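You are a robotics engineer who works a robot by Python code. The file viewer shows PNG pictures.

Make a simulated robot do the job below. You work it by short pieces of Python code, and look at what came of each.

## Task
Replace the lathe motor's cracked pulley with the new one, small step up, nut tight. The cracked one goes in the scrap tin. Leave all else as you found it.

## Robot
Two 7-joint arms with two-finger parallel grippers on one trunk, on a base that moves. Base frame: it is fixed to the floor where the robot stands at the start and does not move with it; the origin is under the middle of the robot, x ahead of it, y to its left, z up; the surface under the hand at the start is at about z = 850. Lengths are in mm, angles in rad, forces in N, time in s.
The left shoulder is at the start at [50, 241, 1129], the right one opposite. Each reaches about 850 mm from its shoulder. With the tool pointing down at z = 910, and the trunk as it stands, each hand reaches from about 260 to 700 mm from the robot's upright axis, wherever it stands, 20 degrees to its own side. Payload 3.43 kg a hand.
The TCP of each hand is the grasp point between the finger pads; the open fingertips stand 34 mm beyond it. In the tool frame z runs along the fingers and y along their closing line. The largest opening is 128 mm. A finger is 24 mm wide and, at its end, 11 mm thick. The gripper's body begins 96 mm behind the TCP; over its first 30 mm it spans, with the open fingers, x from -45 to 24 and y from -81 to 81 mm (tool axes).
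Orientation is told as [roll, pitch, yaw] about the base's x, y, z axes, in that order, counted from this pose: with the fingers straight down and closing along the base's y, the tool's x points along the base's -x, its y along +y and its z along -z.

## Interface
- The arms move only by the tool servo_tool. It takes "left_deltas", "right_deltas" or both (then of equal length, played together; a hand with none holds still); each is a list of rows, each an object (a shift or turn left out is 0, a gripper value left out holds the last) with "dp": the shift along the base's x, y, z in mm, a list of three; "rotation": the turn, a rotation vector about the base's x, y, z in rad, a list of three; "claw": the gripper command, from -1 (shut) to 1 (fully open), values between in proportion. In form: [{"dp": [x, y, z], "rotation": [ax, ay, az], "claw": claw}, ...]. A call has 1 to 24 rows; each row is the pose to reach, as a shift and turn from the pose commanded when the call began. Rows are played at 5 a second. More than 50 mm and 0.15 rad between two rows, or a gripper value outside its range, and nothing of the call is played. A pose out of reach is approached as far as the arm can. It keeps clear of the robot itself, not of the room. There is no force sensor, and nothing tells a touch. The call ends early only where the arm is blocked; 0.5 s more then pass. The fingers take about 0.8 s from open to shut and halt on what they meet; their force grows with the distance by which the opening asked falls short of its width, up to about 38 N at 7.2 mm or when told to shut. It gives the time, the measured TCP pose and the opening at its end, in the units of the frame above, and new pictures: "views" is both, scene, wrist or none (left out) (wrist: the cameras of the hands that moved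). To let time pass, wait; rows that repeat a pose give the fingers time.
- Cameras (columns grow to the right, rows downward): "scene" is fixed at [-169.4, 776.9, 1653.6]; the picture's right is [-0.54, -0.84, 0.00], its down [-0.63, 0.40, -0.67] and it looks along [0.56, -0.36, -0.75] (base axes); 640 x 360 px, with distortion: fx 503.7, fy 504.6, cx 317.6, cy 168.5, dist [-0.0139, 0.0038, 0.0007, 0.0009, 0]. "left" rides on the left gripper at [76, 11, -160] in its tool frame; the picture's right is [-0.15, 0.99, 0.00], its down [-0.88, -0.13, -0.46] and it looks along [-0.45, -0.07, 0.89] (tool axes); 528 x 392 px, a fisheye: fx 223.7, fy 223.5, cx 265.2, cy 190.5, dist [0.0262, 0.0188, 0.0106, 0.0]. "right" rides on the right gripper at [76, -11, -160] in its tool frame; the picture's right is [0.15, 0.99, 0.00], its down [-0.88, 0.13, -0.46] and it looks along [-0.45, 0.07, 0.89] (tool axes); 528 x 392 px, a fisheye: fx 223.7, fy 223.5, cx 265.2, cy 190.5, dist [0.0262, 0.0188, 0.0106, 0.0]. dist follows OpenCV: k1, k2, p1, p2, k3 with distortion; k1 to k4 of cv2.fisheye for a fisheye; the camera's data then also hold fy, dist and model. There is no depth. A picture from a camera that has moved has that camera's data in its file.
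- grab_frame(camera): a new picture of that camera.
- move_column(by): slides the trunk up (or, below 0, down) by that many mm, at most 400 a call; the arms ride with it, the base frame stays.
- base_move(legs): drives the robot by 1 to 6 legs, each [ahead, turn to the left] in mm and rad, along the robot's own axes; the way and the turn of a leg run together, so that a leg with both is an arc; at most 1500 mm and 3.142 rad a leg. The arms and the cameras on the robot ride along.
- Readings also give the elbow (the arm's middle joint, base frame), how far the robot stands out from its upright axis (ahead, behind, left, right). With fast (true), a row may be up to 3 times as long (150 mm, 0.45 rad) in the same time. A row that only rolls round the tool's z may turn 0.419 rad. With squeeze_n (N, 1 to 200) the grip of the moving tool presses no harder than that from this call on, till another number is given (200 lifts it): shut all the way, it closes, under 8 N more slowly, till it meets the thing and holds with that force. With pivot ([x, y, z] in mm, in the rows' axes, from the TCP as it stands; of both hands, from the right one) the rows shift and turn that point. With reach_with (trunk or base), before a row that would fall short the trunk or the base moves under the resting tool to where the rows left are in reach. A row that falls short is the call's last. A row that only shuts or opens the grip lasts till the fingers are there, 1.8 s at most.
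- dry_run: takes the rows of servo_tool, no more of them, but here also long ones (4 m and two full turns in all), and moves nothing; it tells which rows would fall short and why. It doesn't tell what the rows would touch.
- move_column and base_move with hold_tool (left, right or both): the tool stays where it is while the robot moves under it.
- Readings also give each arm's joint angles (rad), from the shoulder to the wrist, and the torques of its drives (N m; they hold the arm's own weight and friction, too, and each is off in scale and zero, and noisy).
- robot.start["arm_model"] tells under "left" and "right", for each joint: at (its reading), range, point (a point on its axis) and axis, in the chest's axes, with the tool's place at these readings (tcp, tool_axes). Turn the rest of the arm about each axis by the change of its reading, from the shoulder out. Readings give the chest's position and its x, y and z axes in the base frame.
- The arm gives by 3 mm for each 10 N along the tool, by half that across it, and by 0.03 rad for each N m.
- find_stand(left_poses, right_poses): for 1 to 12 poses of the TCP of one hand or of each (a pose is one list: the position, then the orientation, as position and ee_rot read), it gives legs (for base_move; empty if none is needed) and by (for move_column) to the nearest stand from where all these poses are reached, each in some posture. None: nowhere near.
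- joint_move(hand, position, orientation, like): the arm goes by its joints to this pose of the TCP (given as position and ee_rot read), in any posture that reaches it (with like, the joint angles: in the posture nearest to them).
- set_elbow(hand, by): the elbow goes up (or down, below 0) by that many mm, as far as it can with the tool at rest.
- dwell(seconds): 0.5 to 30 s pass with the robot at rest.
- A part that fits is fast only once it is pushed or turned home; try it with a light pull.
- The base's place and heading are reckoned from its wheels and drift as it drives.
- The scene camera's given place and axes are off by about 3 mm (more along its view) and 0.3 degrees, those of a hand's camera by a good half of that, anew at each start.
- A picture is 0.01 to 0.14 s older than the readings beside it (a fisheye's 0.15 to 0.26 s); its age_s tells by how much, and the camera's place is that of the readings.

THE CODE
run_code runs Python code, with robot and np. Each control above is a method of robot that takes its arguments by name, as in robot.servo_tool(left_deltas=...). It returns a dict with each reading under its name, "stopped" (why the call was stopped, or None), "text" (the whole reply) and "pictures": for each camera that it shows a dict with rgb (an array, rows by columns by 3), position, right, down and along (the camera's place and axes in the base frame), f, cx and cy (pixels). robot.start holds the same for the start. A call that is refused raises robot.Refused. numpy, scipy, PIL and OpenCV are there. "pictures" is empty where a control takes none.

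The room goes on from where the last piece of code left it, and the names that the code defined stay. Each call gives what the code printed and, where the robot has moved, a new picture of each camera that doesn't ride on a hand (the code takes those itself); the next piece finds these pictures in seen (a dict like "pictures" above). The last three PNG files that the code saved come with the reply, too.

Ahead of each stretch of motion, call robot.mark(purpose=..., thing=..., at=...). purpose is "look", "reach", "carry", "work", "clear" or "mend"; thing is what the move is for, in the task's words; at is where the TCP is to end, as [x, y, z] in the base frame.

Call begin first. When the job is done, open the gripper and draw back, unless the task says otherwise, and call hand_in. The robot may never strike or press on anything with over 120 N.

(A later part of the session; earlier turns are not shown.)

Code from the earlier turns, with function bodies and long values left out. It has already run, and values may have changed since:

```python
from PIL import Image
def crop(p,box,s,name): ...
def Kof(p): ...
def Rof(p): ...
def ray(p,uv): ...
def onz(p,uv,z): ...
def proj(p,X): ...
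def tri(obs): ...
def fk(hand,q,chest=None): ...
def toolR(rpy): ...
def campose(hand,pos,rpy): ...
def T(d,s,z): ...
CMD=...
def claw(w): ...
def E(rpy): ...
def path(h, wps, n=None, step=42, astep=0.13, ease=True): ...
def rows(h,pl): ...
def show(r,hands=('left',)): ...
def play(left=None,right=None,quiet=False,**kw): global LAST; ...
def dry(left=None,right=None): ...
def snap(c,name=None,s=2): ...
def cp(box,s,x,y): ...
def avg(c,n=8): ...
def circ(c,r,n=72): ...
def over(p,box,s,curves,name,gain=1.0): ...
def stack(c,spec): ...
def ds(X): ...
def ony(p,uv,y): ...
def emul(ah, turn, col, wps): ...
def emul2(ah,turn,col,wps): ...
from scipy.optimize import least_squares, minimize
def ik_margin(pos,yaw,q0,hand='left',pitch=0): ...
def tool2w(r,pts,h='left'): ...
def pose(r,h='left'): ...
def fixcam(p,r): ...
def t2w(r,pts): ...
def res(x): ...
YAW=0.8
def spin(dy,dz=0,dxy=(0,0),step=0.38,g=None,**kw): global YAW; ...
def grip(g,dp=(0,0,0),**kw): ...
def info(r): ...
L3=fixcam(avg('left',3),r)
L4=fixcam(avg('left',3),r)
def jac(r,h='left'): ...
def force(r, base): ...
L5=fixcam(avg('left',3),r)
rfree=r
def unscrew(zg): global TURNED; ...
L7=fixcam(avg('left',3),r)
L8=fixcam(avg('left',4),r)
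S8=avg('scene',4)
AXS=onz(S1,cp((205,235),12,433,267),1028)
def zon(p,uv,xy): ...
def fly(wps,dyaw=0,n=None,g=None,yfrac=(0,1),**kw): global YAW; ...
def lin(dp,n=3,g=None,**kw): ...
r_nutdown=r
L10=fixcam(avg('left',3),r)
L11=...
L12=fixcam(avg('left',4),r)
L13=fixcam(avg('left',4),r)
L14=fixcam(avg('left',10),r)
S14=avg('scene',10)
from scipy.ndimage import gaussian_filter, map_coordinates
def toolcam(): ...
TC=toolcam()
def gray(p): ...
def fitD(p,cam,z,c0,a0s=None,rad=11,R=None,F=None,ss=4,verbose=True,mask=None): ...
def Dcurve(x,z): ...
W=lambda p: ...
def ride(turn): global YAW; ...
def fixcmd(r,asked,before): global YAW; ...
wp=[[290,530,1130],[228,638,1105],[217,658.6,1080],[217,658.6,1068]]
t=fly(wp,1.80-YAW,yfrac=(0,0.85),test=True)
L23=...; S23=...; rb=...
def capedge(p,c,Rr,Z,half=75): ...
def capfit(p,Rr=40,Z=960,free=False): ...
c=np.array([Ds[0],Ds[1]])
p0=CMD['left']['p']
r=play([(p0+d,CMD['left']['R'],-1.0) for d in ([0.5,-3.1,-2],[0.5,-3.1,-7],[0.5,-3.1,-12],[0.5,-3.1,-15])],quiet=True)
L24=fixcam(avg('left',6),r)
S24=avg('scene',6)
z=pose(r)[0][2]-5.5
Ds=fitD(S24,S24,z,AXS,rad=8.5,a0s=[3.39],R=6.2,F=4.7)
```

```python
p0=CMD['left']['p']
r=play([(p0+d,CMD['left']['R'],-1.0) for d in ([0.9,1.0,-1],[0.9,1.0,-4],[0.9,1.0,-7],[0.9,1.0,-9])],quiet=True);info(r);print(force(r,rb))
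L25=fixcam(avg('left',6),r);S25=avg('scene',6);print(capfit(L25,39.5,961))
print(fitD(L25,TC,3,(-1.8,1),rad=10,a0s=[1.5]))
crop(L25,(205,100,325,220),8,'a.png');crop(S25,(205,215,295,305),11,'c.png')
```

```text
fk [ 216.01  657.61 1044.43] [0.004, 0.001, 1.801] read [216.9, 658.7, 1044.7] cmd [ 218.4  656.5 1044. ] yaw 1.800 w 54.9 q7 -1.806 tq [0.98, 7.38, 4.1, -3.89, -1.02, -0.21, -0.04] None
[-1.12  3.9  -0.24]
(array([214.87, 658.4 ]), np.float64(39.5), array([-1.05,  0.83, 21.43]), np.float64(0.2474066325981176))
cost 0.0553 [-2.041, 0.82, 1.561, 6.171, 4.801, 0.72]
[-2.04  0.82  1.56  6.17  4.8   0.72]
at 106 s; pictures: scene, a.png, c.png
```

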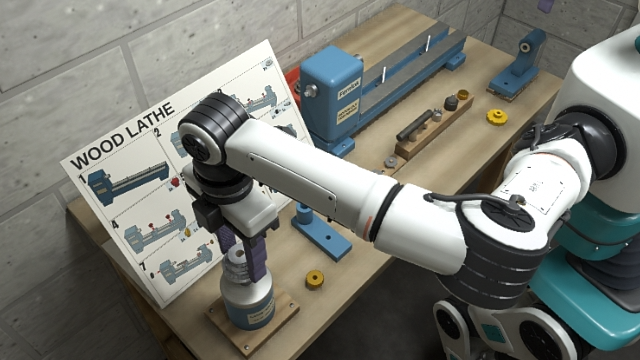

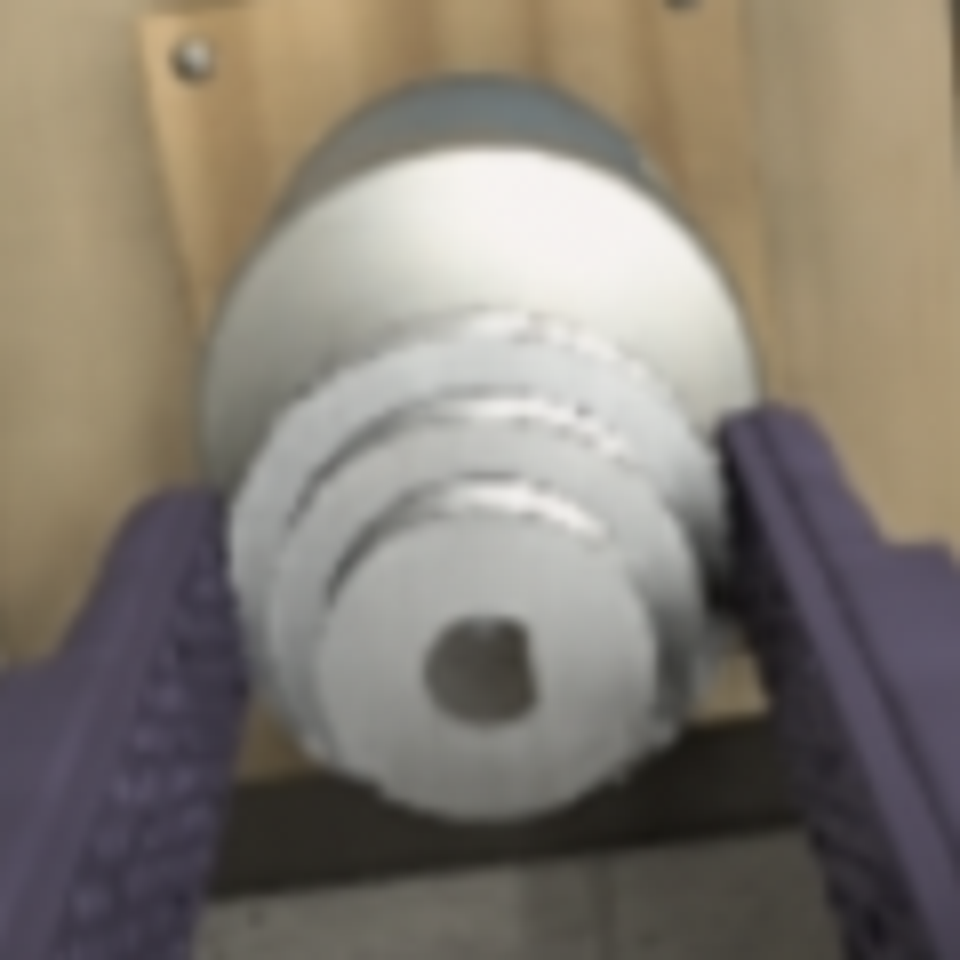

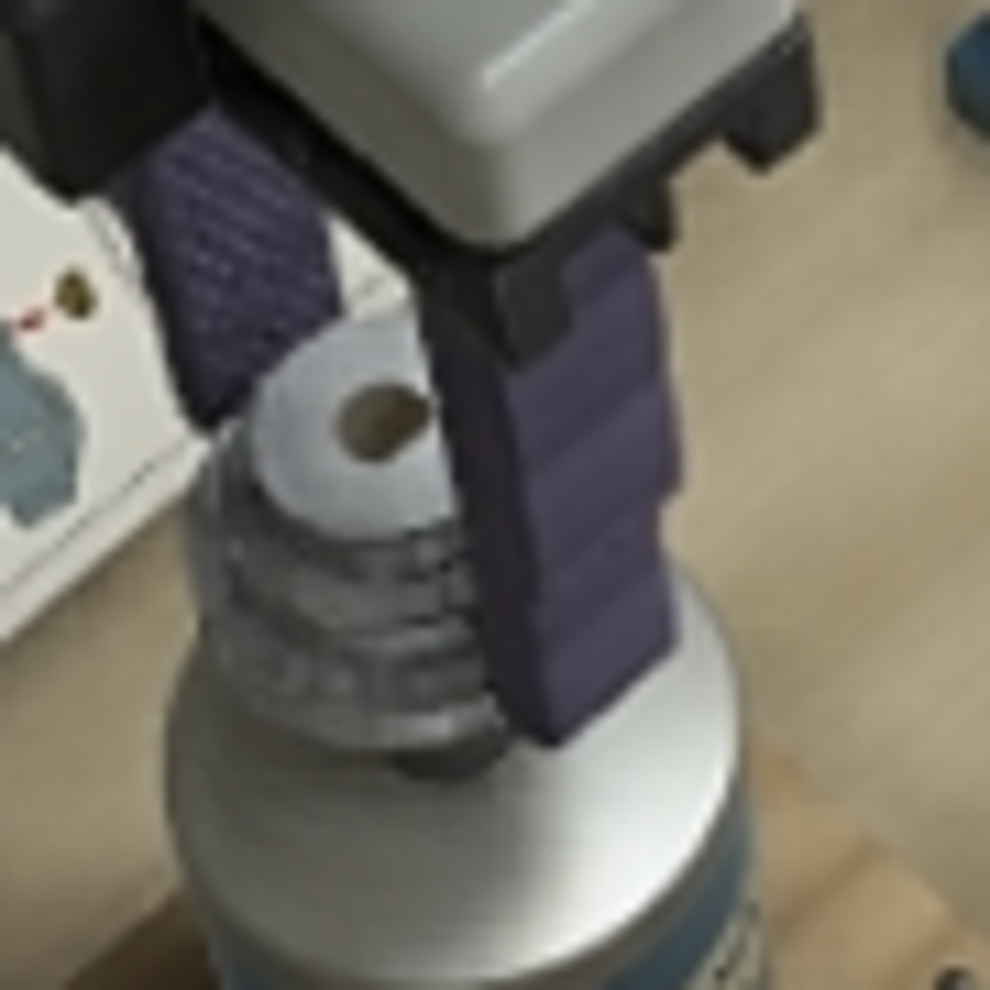

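```python
p0=CMD['left']['p']
r=play([(p0+d,CMD['left']['R'],-1.0) for d in ([0.1,-0.6,-2],[0.1,-0.6,-6],[0.1,-0.6,-10])],quiet=True);info(r);F=force(r,rb);print(F)
if F[2]>-8 and pose(r)[0][2]<1036.5:
    p0=CMD['left']['p']
    r=play([(p0+[0,0,d],CMD['left']['R'],-1.0) for d in (-3,-8,-13,-17,-19.5,-21)],quiet=True);info(r);F=force(r,rb);print(F)
L26=fixcam(avg('left',6),r);S26=avg('scene',6);print(capfit(L26,39.5,961))
crop(L26,(205,110,325,230),7,'a.png');crop(S26,(205,220,285,300),11,'c.png')
```

```text
fk [ 215.9   657.61 1035.04] [0.005, -0.003, 1.801] read [216.9, 657.2, 1034.9] cmd [ 218.5  655.9 1034. ] yaw 1.800 w 54.9 q7 -1.798 tq [0.67, 6.92, 4.17, -2.95, -0.13, -0.1, -0.01] None
[-0.06  0.76 -0.66]
fk [ 215.84  657.24 1016.62] [-0.001, -0.002, 1.802] read [217.4, 658.1, 1017.0] cmd [ 218.5  655.9 1013. ] yaw 1.800 w 54.9 q7 -1.794 tq [-0.36, 5.7, 1.96, -1.47, -0.33, 0.18, -0.01] None
[-1.3   0.77 -7.34]
(array([214.58, 658.34]), np.float64(39.5), array([-1.33,  0.99, 20.  ]), np.float64(0.26863079972709775))
at 108 s; pictures: scene, a.png, c.png
```

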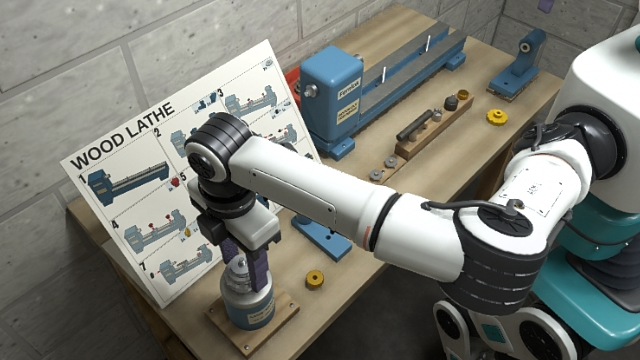

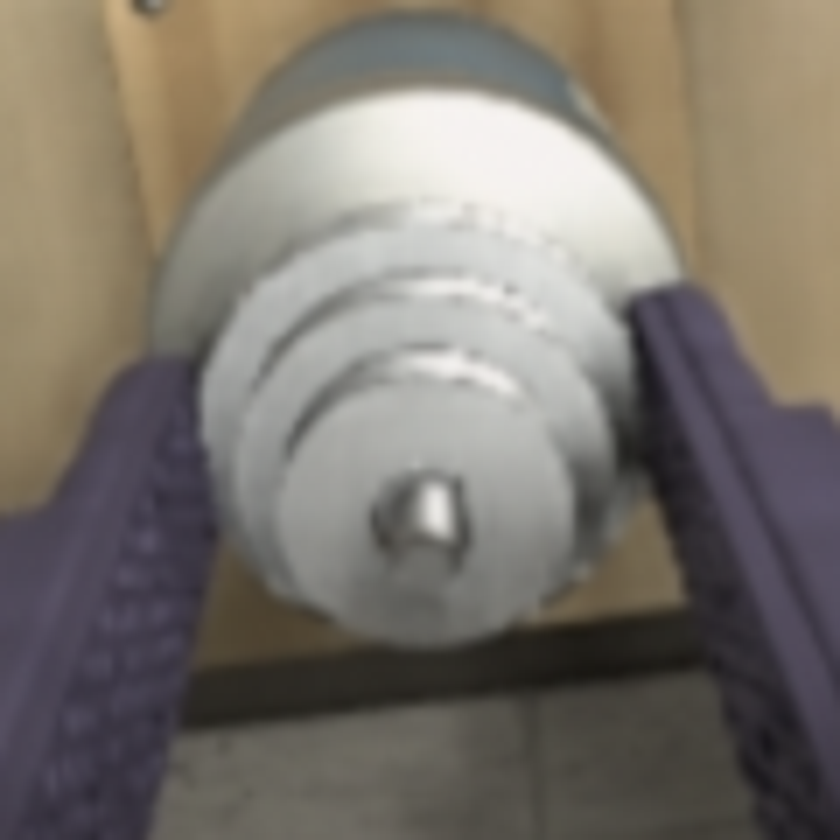

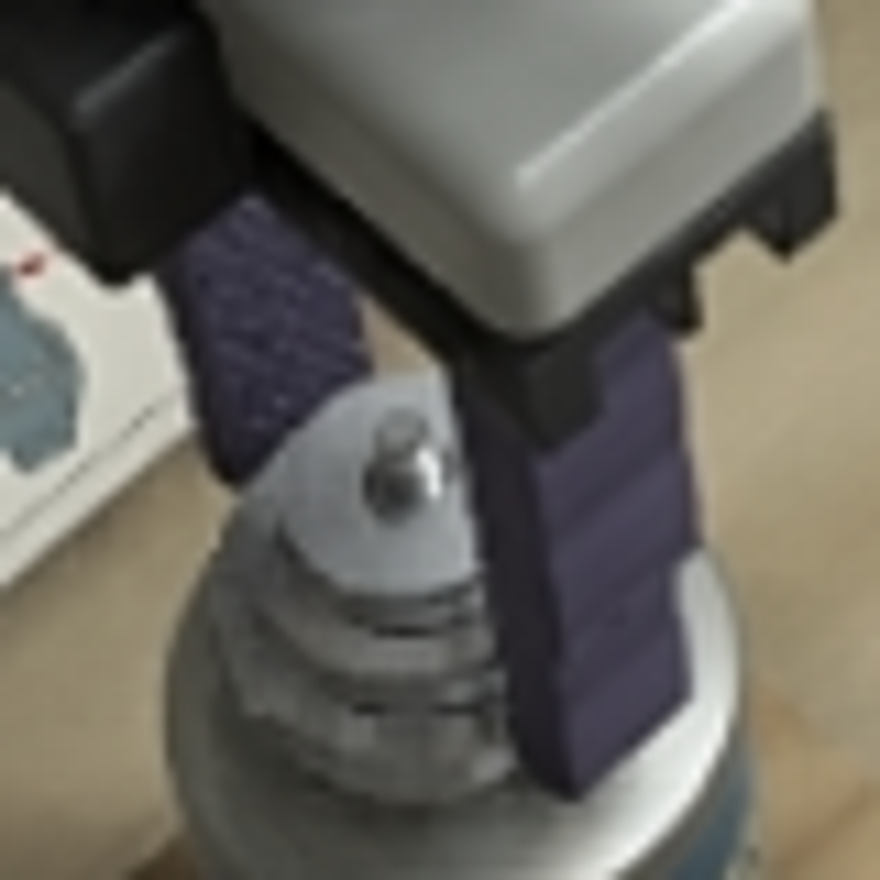

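```python
r=lin([0,0,-2.5],n=2);info(r);print(force(r,rb))
S27=avg('scene',8);L27=fixcam(avg('left',8),r)
def side(ps,box,s,name):
    ims=[Image.fromarray(p['rgb']).crop(box) for p in ps];ims=[i.resize((int(i.width*s),int(i.height*s)),Image.BICUBIC) for i in ims]
    o=Image.new('RGB',(sum(i.width for i in ims),ims[0].height));x=0
    for i in ims:o.paste(i,(x,0));x+=i.width
    o.save(name)
side([S8,S26,S27],(222,250,262,298),11,'a.png');side([L12,L26,L27],(243,160,288,205),10,'b.png')
```

```text
fk [ 216.6   656.76 1017.04] [-0.002, -0.004, 1.803] read [217.4, 658.0, 1017.0] cmd [ 218.5  655.9 1010.5] yaw 1.800 w 54.9 q7 -1.792 tq [-0.88, 3.87, 1.36, -1.11, -0.11, 0.02, 0.03] None
[ -0.31   0.36 -10.72]
at 109 s; pictures: scene, a.png, b.png
```

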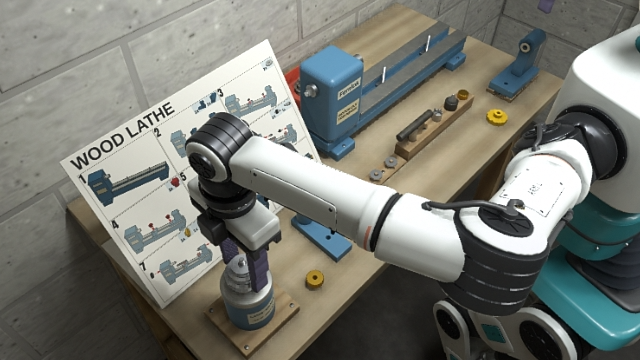

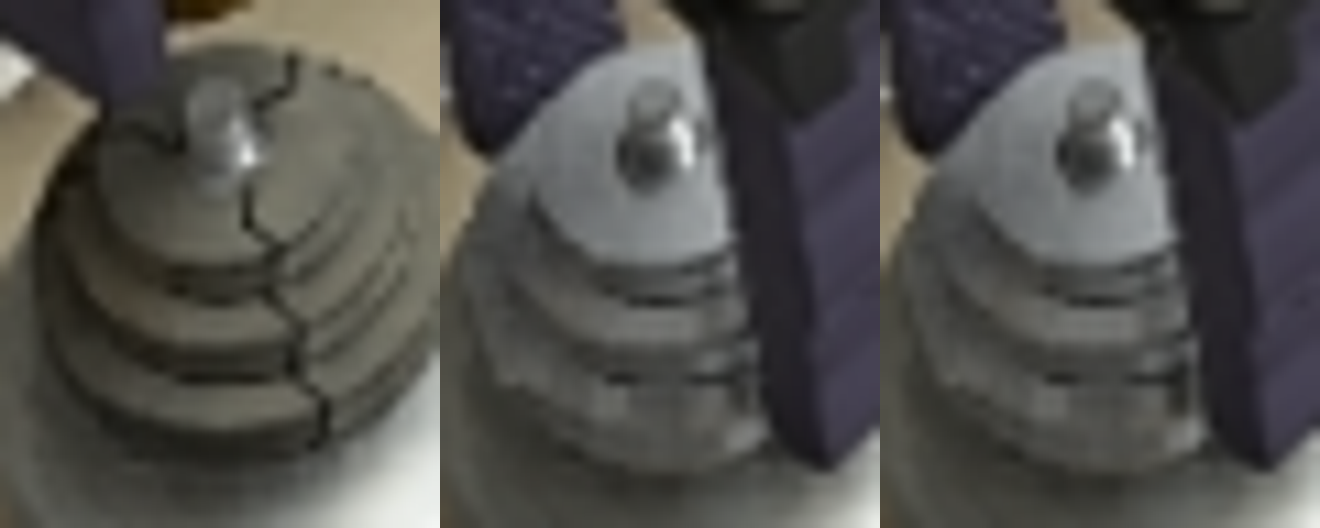

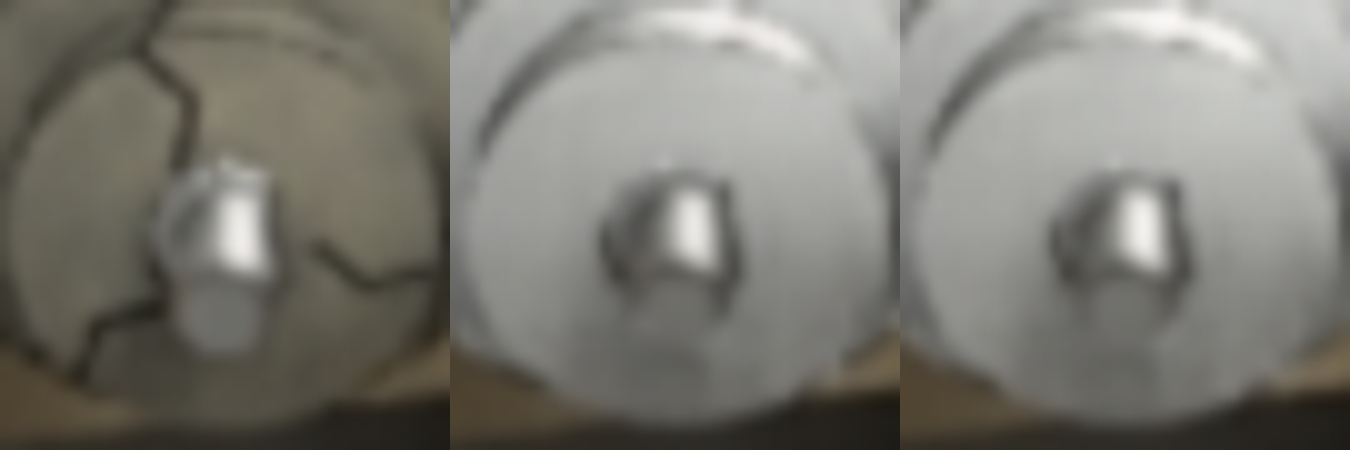

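```python
robot.mark(purpose='clear',thing='new pulley',at=[217.5,657,1075])
r=grip(claw(76),dp=(0,0,5));info(r)
robot.mark(purpose='reach',thing='nut',at=[210,538,890])
wp=[[218,656,1055],[217,640,1080],[212,570,1070],[210.7,540,1010],[210.7,538.6,950],[210.7,538.6,893]]
# keep the fingers wide until they are past the pulley
from scipy.interpolate import PchipInterpolator
pts=np.array([CMD['left']['p']]+wp);c=np.r_[0,np.cumsum(np.linalg.norm(np.diff(pts,axis=0),axis=1))];f=PchipInterpolator(c,pts)
n=12;w=np.ones(n);w[0]=.55;w[-2]=.7;w[-1]=.35;u=np.cumsum(w)/w.sum()
pl=[(f(min(x,1)*c[-1]),CMD['left']['R'],claw(np.interp(x,[0,.4,.8,1],[76,76,50,50]))) for x in u]
r=play(pl,quiet=True);info(r);rb=r
L28=fixcam(avg('left',6),r);S28=avg('scene',8)
def nutfit(p,z,c0=(0,0)):
    # centre of the nut's hole in tool axes
    return fitD(p,TC,z,c0,rad=9,a0s=[0],R=4.3,F=9,verbose=False)[:2]
print(nutfit(L28,pose(r)[0][2]-869),nutfit(L10,pose(r_nutdown)[0][2]-869),nutfit(L7,21))
q=dict(TC);q['rgb']=L28['rgb'];zz=pose(r)[0][2]-869;over(q,(215,120,325,230),8,[circ([0,0,zz],16),circ([0,0,zz],4.3)],'a.png')
side([S8,S28],(212,240,272,305),11,'b.png')
```

```text
fk [ 217.64  658.31 1015.55] [-0.0, -0.003, 1.804] read [217.2, 658.6, 1014.7] cmd [ 218.5  655.9 1015.5] yaw 1.800 w 75.5 q7 -1.792 tq [0.75, 6.3, 4.11, -2.78, 0.06, 0.05, -0.06] None
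fk [212.23 540.85 892.98] [0.002, -0.002, 1.806] read [210.3, 540.3, 894.0] cmd [210.7 538.6 893. ] yaw 1.800 w 49.6 q7 -1.398 tq [0.21, 4.85, 3.8, -1.44, -0.13, -0.05, 0.02] None
[1.13 3.55] [1.36 0.76] [-0.87  0.49]
at 112 s; pictures: scene, a.png, b.png
```

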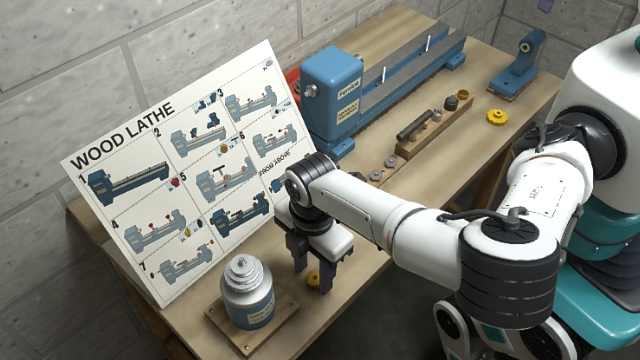

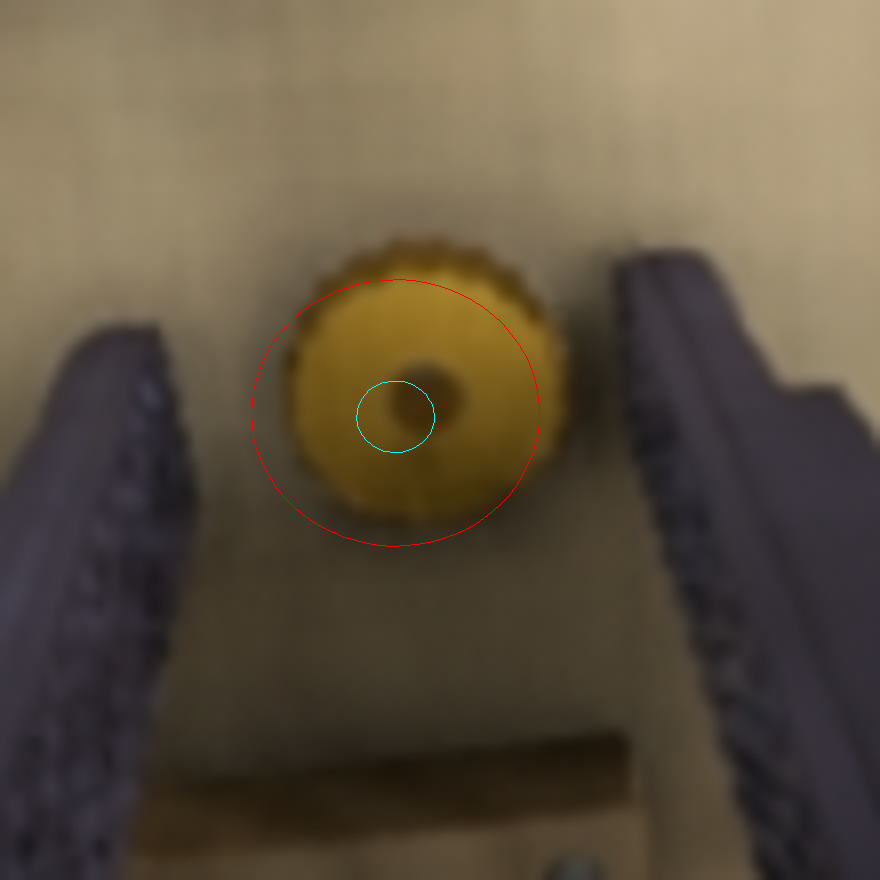

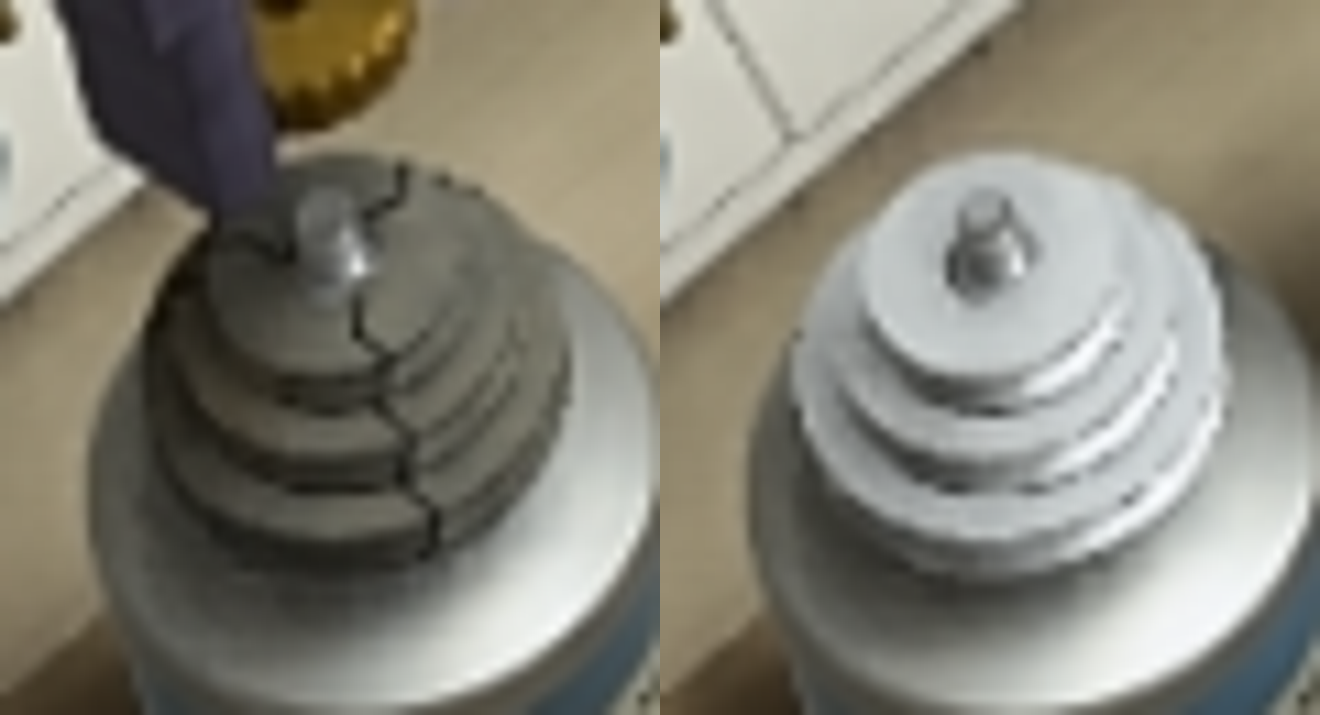

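```python
dp=toolR([0,0,1.8])@np.array([1.6,2.9,0])+[0,0,-2.3]
r=lin(dp,n=2,g=claw(41));info(r)
r=grip(-1);info(r)
L29=fixcam(avg('left',6),r);nf=nutfit(L29,21);print(nf)
crop(L29,(215,120,325,230),8,'a.png')
if 28<r['left_grip_width']<32 and np.linalg.norm(nf-[-0.87,0.49])<2.5:
    robot.mark(purpose='carry',thing='nut back onto the shaft',at=[216,659,1070])
    p0=CMD['left']['p']
    wp=[p0+[0,0,70],[210,543,1040],[213,595,1088],[217,650,1088],[217.2,657.8,1072]]
    t=fly(wp,6.65-YAW,yfrac=(0.2,1),test=True);print(t)
    if 'every row' in t:
        r=fly(wp,6.65-YAW,yfrac=(0.2,1),fast=True);info(r);rb=r
        L30=fixcam(avg('left',6),r);S30=avg('scene',6)
        print(nutfit(L30,21),capfit(L30,39.5,961))
        crop(L30,(215,110,325,220),8,'b.png');crop(S30,(205,220,285,300),11,'c.png')
```

```text
fk [208.97 537.63 890.61] [0.004, -0.001, 1.805] read [209.2, 539.0, 890.8] cmd [208.24 536.38 890.7 ] yaw 1.800 w 40.9 q7 -1.393 tq [0.46, 5.48, 3.43, -1.89, 0.07, 0.08, 0.0] None
fk [209.5  537.71 891.12] [0.002, -0.002, 1.804] read [209.1, 539.0, 890.8] cmd [208.24 536.38 890.7 ] yaw 1.800 w 30.0 q7 -1.393 tq [1.05, 5.3, 3.45, -1.61, -0.01, -0.18, 0.03] None
[-0.35  0.53]
every row is in reach
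fk [ 218.04  659.38 1072.05] [0.001, -0.001, 0.368] read [216.7, 660.2, 1071.7] cmd [ 217.2  657.8 1072. ] yaw 6.650 w 30.0 q7 2.838 tq [2.42, 8.77, 2.77, -4.63, -0.21, -0.01, 0.05] None
[-0.43  0.62] (array([217.01, 659.14]), np.float64(39.5), array([ 1.08,  0.12, 49.05]), np.float64(0.21740933768233245))
at 118 s; pictures: scene, a.png, b.png, c.png
```

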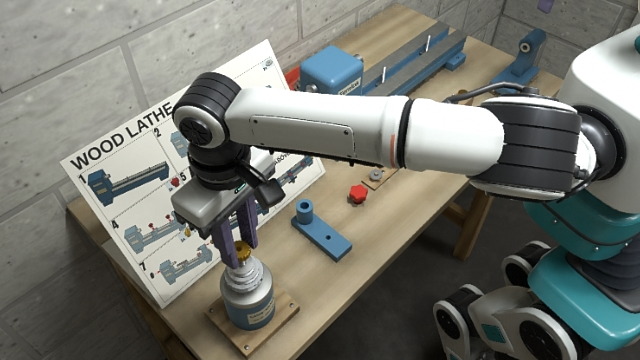

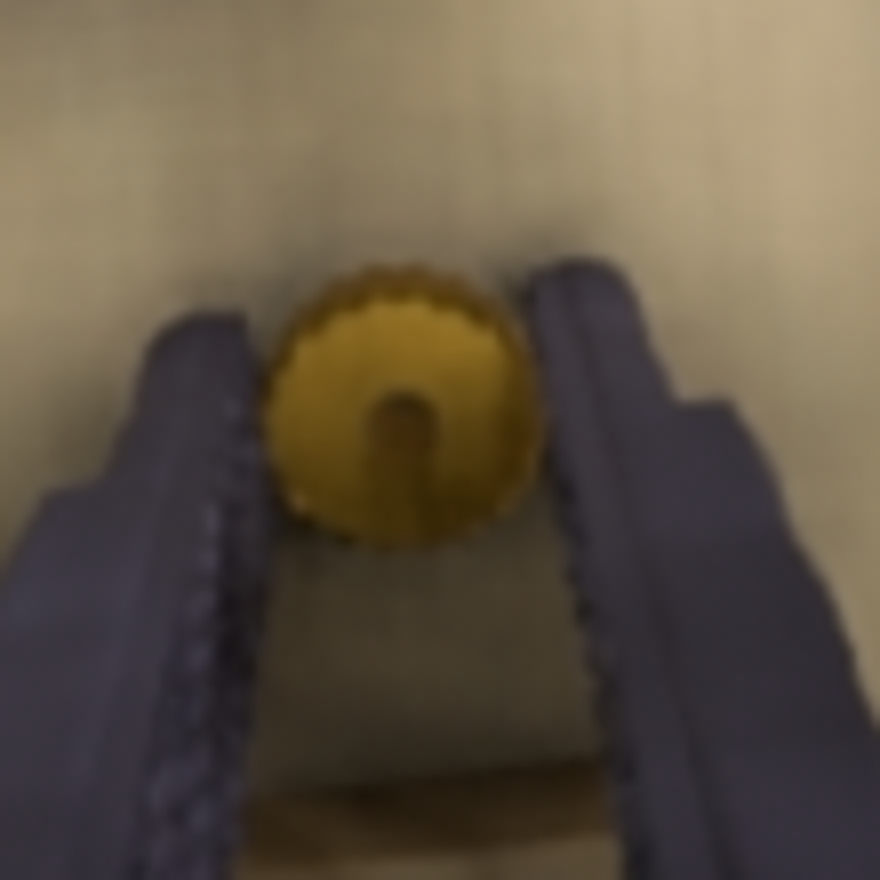

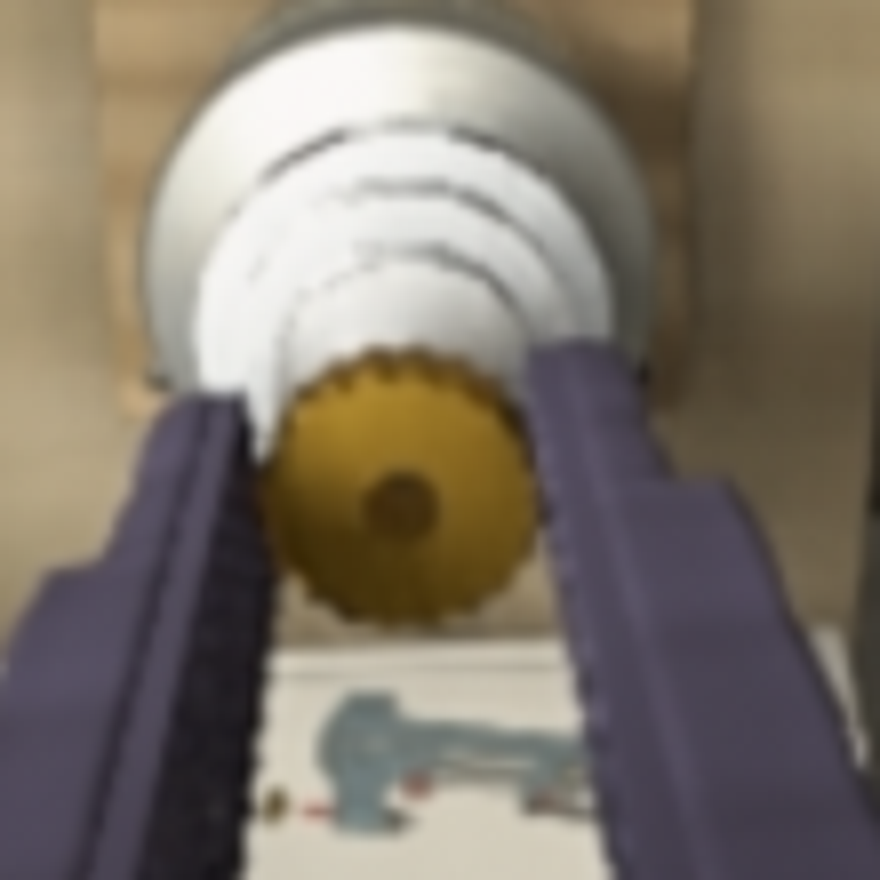

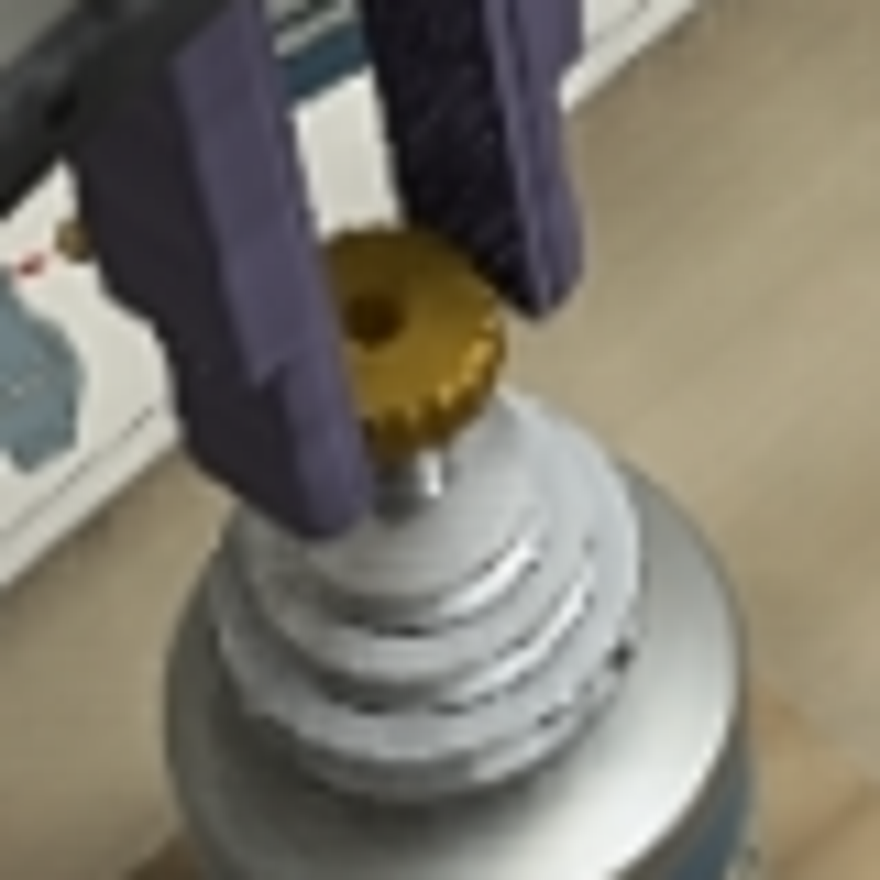

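```python
robot.mark(purpose='work',thing='nut: screw onto the shaft and tighten',at=[216,659,1050])
p0=CMD['left']['p']
r=play([(p0+[-0.6,-0.2,d],CMD['left']['R'],-1.0) for d in (-3,-7,-11,-14,-16.5,-17.5)],quiet=True);info(r);print(force(r,rb))
L31=fixcam(avg('left',6),r);S31=avg('scene',6);print(nutfit(L31,21),capfit(L31,39.5,961))
crop(L31,(215,120,325,230),8,'b.png');crop(S31,(190,215,300,315),8,'c.png')
```

```text
fk [ 216.28  659.06 1058.95] [0.003, -0.005, 0.37] read [214.0, 660.8, 1058.8] cmd [ 216.6  657.6 1054.5] yaw 6.650 w 29.9 q7 2.847 tq [0.25, 5.33, 2.11, -2.75, 0.66, -0.22, 0.02] None
[ 2.65 -1.96 -7.48]
[1.03 0.57] (array([216.54, 659.18]), np.float64(39.5), array([-0.09, -0.08, 35.95]), np.float64(0.21802332280774983))
at 120 s; pictures: scene, b.png, c.png
```

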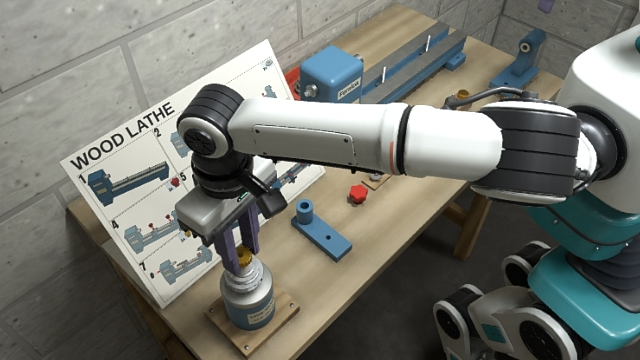

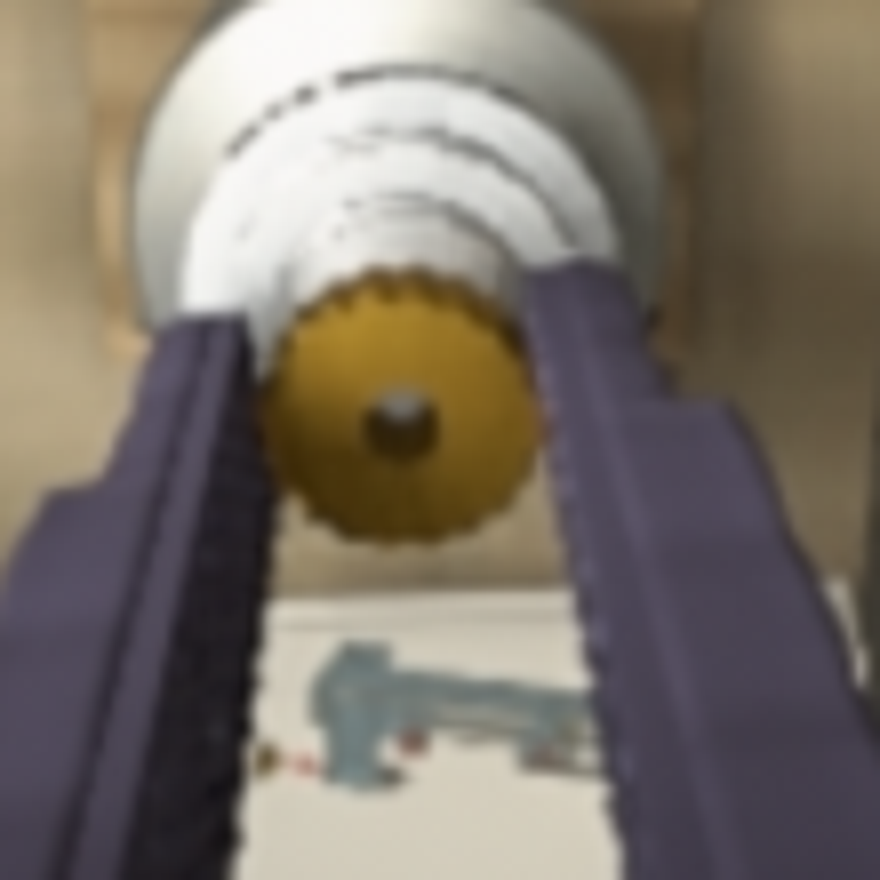

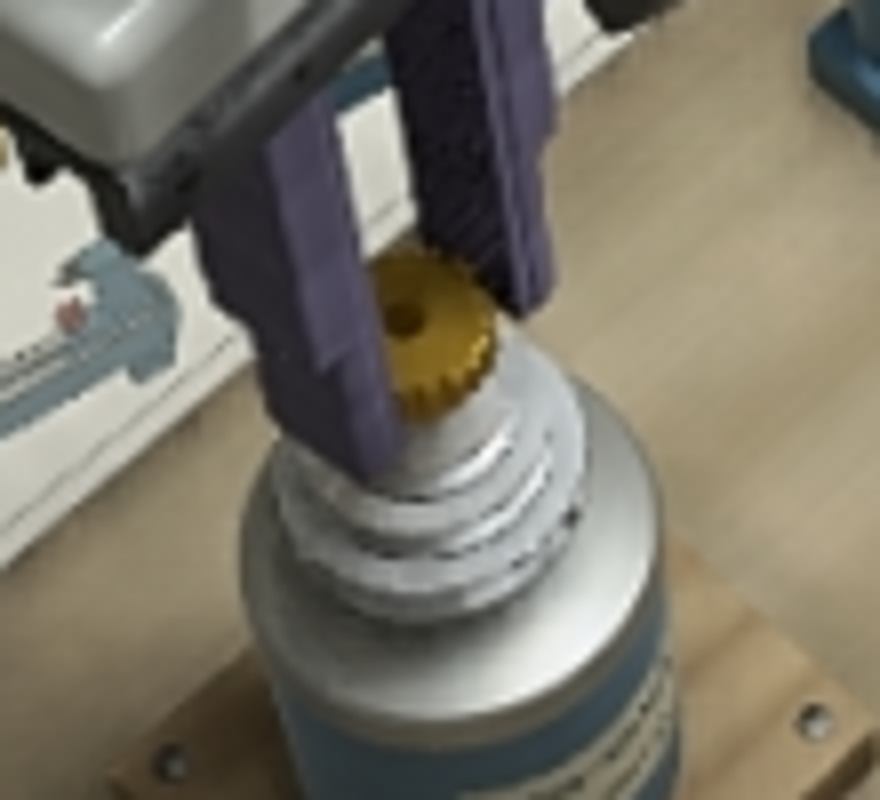

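```python
r=spin(-5.8,dz=-0.3,step=0.36);info(r);print(force(r,rfree));DOWN=5.8
z1=pose(r)[0][2];rpush=r
L32=fixcam(avg('left',4),r)
r=lin([0,0,7],n=2);info(r);print(force(r,rfree),pose(r)[0][2]-z1)
L33=fixcam(avg('left',4),r);S33=avg('scene',6)
side([L31,L32,L33],(240,150,290,200),9,'b.png');crop(S33,(190,215,300,315),8,'c.png')
```

```text
fk [ 215.84  658.85 1057.1 ] [-0.005, -0.007, 0.853] read [215.9, 658.8, 1056.0] cmd [ 216.6  657.6 1054.2] yaw 0.850 w 29.9 q7 -2.712 tq [-0.28, 4.9, 3.42, -1.42, -0.24, 0.33, -0.07] None
[-0.62  0.16 -3.34]
fk [ 216.29  659.66 1056.5 ] [-0.004, -0.001, 0.851] read [216.1, 659.0, 1056.0] cmd [ 216.6  657.6 1061.2] yaw 0.850 w 29.9 q7 -2.716 tq [2.86, 8.01, 6.61, -3.45, -0.42, -0.67, -0.04] None
[2.18 2.66 7.8 ] -0.6010644238861005
at 124 s; pictures: scene, b.png, c.png
```

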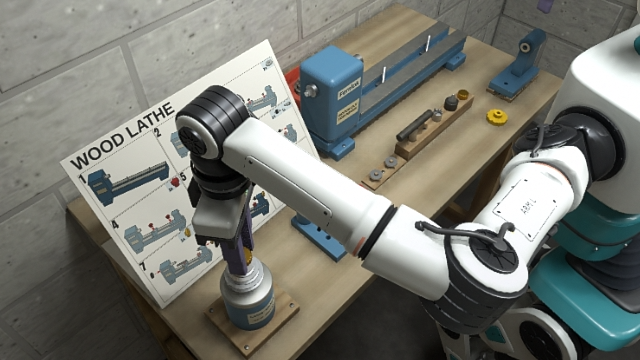

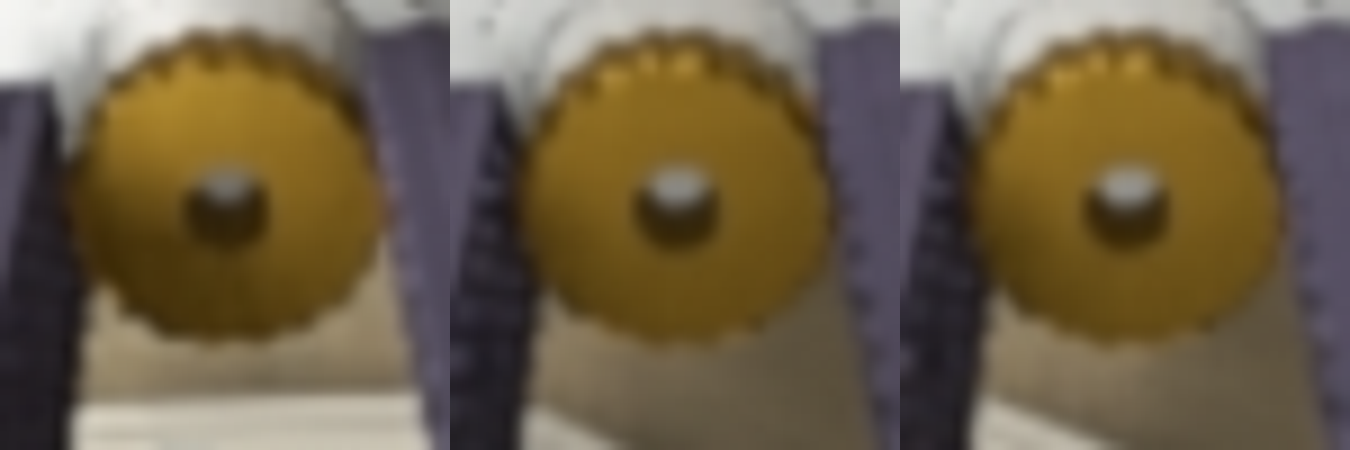

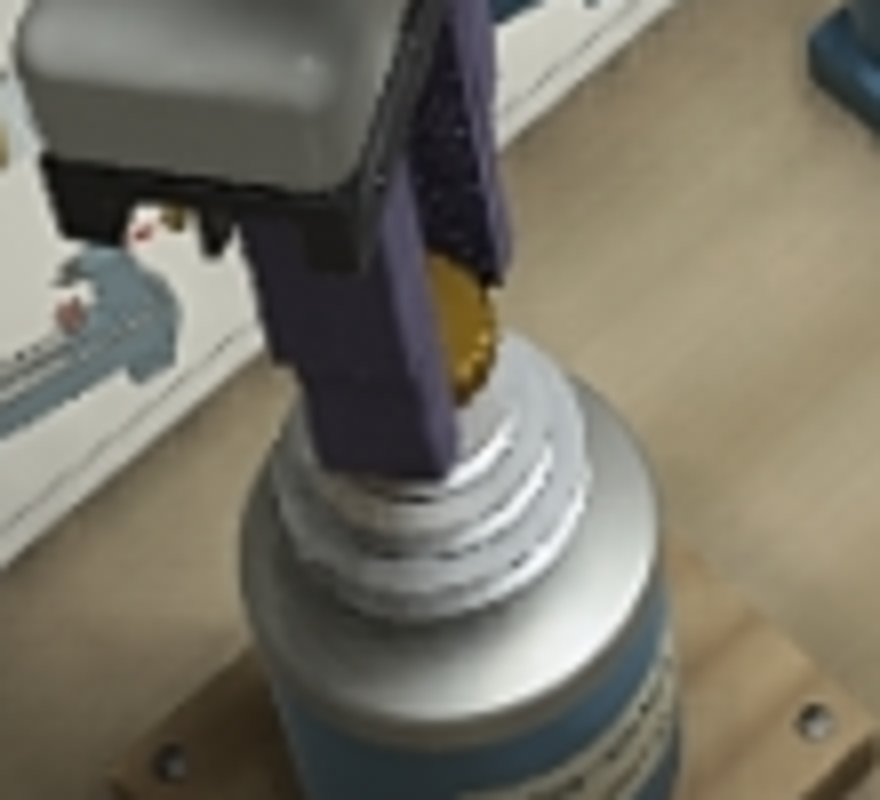

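```python
def screw(zg,ang=5.8,dz=-1.3):
    global DOWN
    r=grip(claw(44),dp=(0,0,(zg-CMD['left']['p'][2])*0.8))
    r=spin(6.65-YAW,dz=zg-CMD['left']['p'][2],step=0.41)
    r=grip(-1);z0=pose(r)[0][2]
    r=spin(-ang,dz=dz,step=0.40);DOWN+=ang;info(r);print('turns',DOWN/2/np.pi,'dz',pose(r)[0][2]-z0,'F',force(r,rfree))
    return r
for zg in (1056.2,1055.1,1054.0):
    r=screw(zg)
    if abs(r['left_joint torques'][6])>0.25 or r['stopped']: break
L34=fixcam(avg('left',4),r);S34=avg('scene',6)
side([L3,L33,L34],(240,150,290,200),9,'b.png');crop(S34,(190,215,300,315),8,'c.png')
```

```text
fk [ 215.92  658.85 1055.58] [-0.004, 0.001, 0.849] read [215.5, 659.5, 1055.6] cmd [ 216.6  657.6 1054.9] yaw 0.850 w 29.8 q7 -2.723 tq [0.52, 6.44, 3.8, -2.24, -0.77, 0.52, -0.07] None
turns 1.8461973398659859 dz -2.2903830500235927 F [-2.2   1.73 -0.43]
fk [ 215.51  658.15 1054.88] [-0.004, -0.006, 0.851] read [215.5, 659.5, 1054.5] cmd [ 216.6  657.6 1053.8] yaw 0.850 w 29.7 q7 -2.716 tq [0.82, 6.28, 3.01, -1.04, 0.03, 1.07, -0.07] None
turns 2.7692960097989787 dz -1.5091639860381747 F [-2.85 -1.96 -1.83]
fk [ 216.32  658.46 1053.69] [-0.004, -0.001, 0.847] read [215.1, 660.4, 1053.0] cmd [ 216.6  657.6 1052.7] yaw 0.850 w 29.7 q7 -2.717 tq [1.38, 5.76, 3.53, -2.16, -0.69, 0.6, -0.08] None
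turns 3.6923946797319718 dz -1.3135833900496436 F [-2.24  1.32 -1.15]
at 151 s; pictures: scene, b.png, c.png
```

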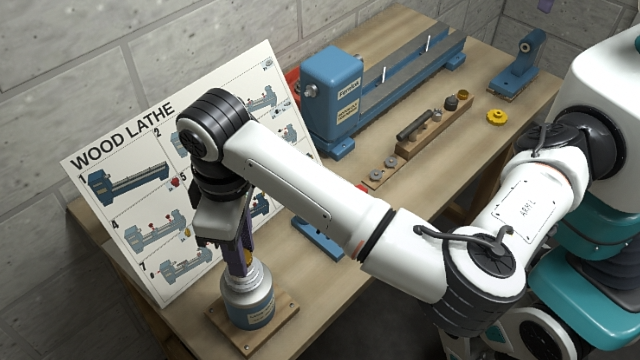

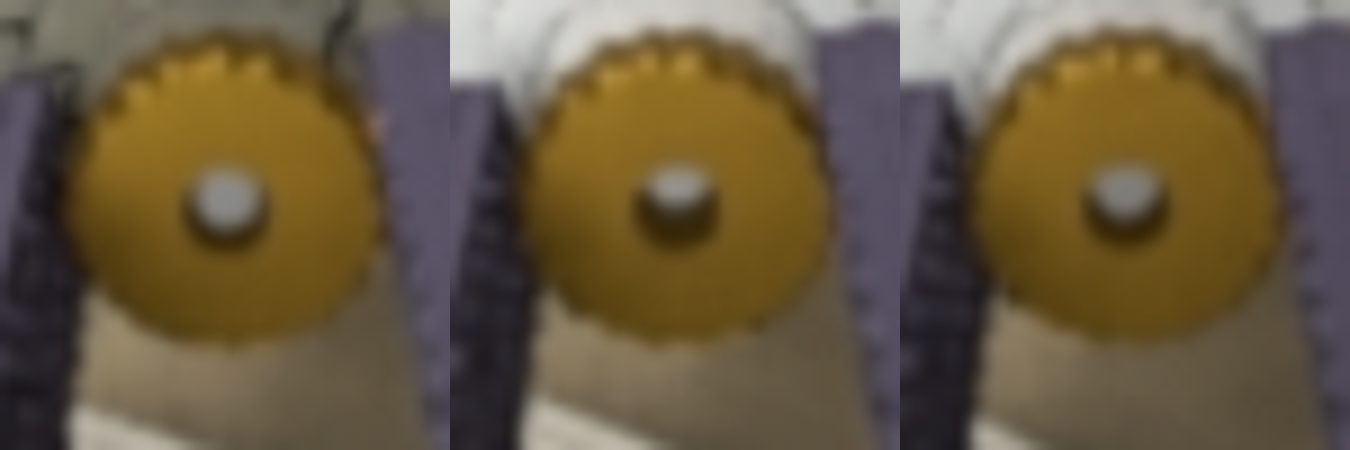

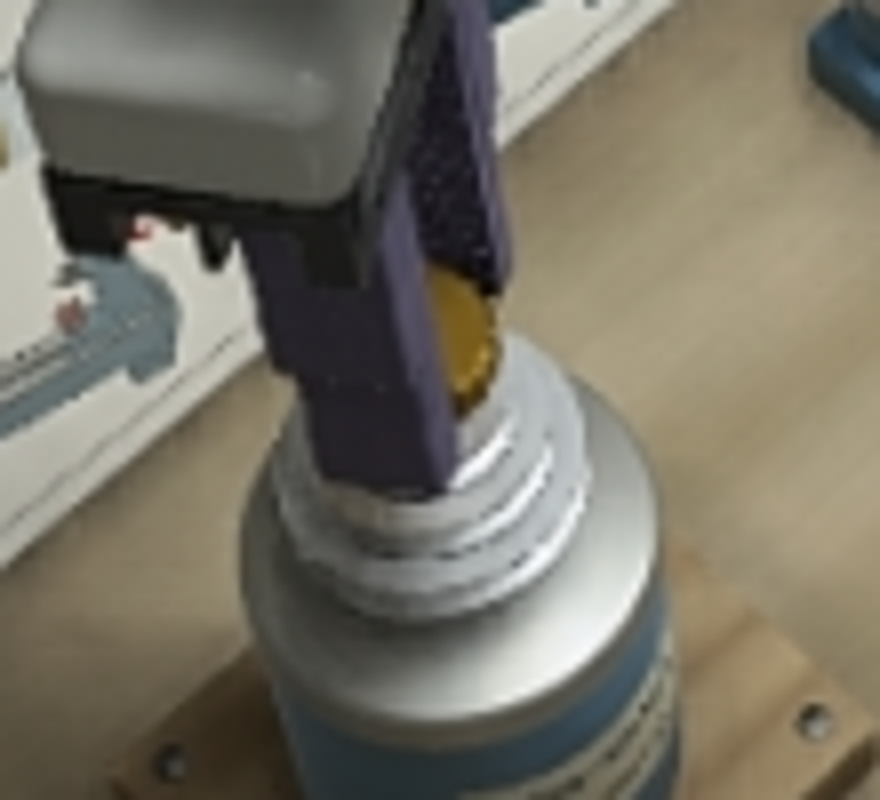

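```python
r=screw(1052.6)
if abs(r['left_joint torques'][6])<0.25 and not r['stopped']:
    r=screw(1051.6,ang=0.7,dz=-0.2)
    while abs(r['left_joint torques'][6])<0.3 and YAW>1.5 and not r['stopped']:
        r=spin(-0.6,dz=-0.12);DOWN+=0.6;info(r)
print(DOWN/2/np.pi)
L35=fixcam(avg('left',4),r);S35=avg('scene',6)
side([L3,L34,L35],(240,150,290,200),9,'b.png');crop(S35,(190,215,300,315),8,'c.png')
```

```text
fk [ 214.48  658.67 1052.34] [-0.004, 0.001, 0.852] read [215.2, 657.6, 1051.6] cmd [ 216.6  657.6 1051.3] yaw 0.850 w 30.0 q7 -2.723 tq [0.92, 6.19, 3.26, -1.95, -0.98, -0.38, -0.08] None
turns 4.615493349664965 dz -1.3956609588874471 F [ 0.4   3.88 -3.04]
fk [ 215.48  659.56 1050.5 ] [0.001, -0.003, -0.331] read [216.3, 660.2, 1051.4] cmd [ 216.6  657.6 1051.4] yaw 5.950 w 29.9 q7 2.152 tq [2.16, 7.71, 3.74, -3.54, 1.05, 0.65, -0.07] None
turns 4.726901809829291 dz 0.06682846284093102 F [ 0.56 -3.77  5.22]
fk [ 215.38  660.44 1050.38] [-0.0, -0.003, -0.93] read [215.9, 661.3, 1052.0] cmd [ 216.6   657.6  1051.28] yaw 5.350 w 29.9 q7 1.613 tq [1.49, 7.72, 3.55, -4.01, 0.08, 0.18, -0.05] None
fk [ 216.45  660.48 1050.13] [0.001, 0.002, -1.53] read [216.4, 661.4, 1051.8] cmd [ 216.6   657.6  1051.16] yaw 4.750 w 29.9 q7 1.066 tq [2.04, 7.69, 3.44, -3.0, 0.22, 0.74, -0.03] None
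fk [ 216.71  659.99 1051.35] [0.0, 0.001, -2.119] read [216.0, 661.3, 1050.8] cmd [ 216.6   657.6  1051.04] yaw 4.150 w 29.9 q7 0.522 tq [1.72, 7.38, 3.73, -1.98, 0.38, 0.96, -0.29] None
fk [ 215.26  659.64 1052.25] [-0.0, -0.002, -2.725] read [215.7, 660.4, 1051.8] cmd [ 216.6   657.6  1050.92] yaw 3.550 w 30.0 q7 -0.059 tq [1.53, 7.03, 4.0, -1.9, 0.25, -0.28, -0.27] None
fk [ 215.26  660.18 1052.07] [-0.002, -0.004, 2.971] read [214.4, 660.0, 1051.6] cmd [ 216.6  657.6 1050.8] yaw 2.950 w 30.0 q7 -0.625 tq [0.85, 5.24, 4.69, -0.87, 1.22, -0.04, -0.57] None
5.204366639104978
at 171 s; pictures: scene, b.png, c.png
```

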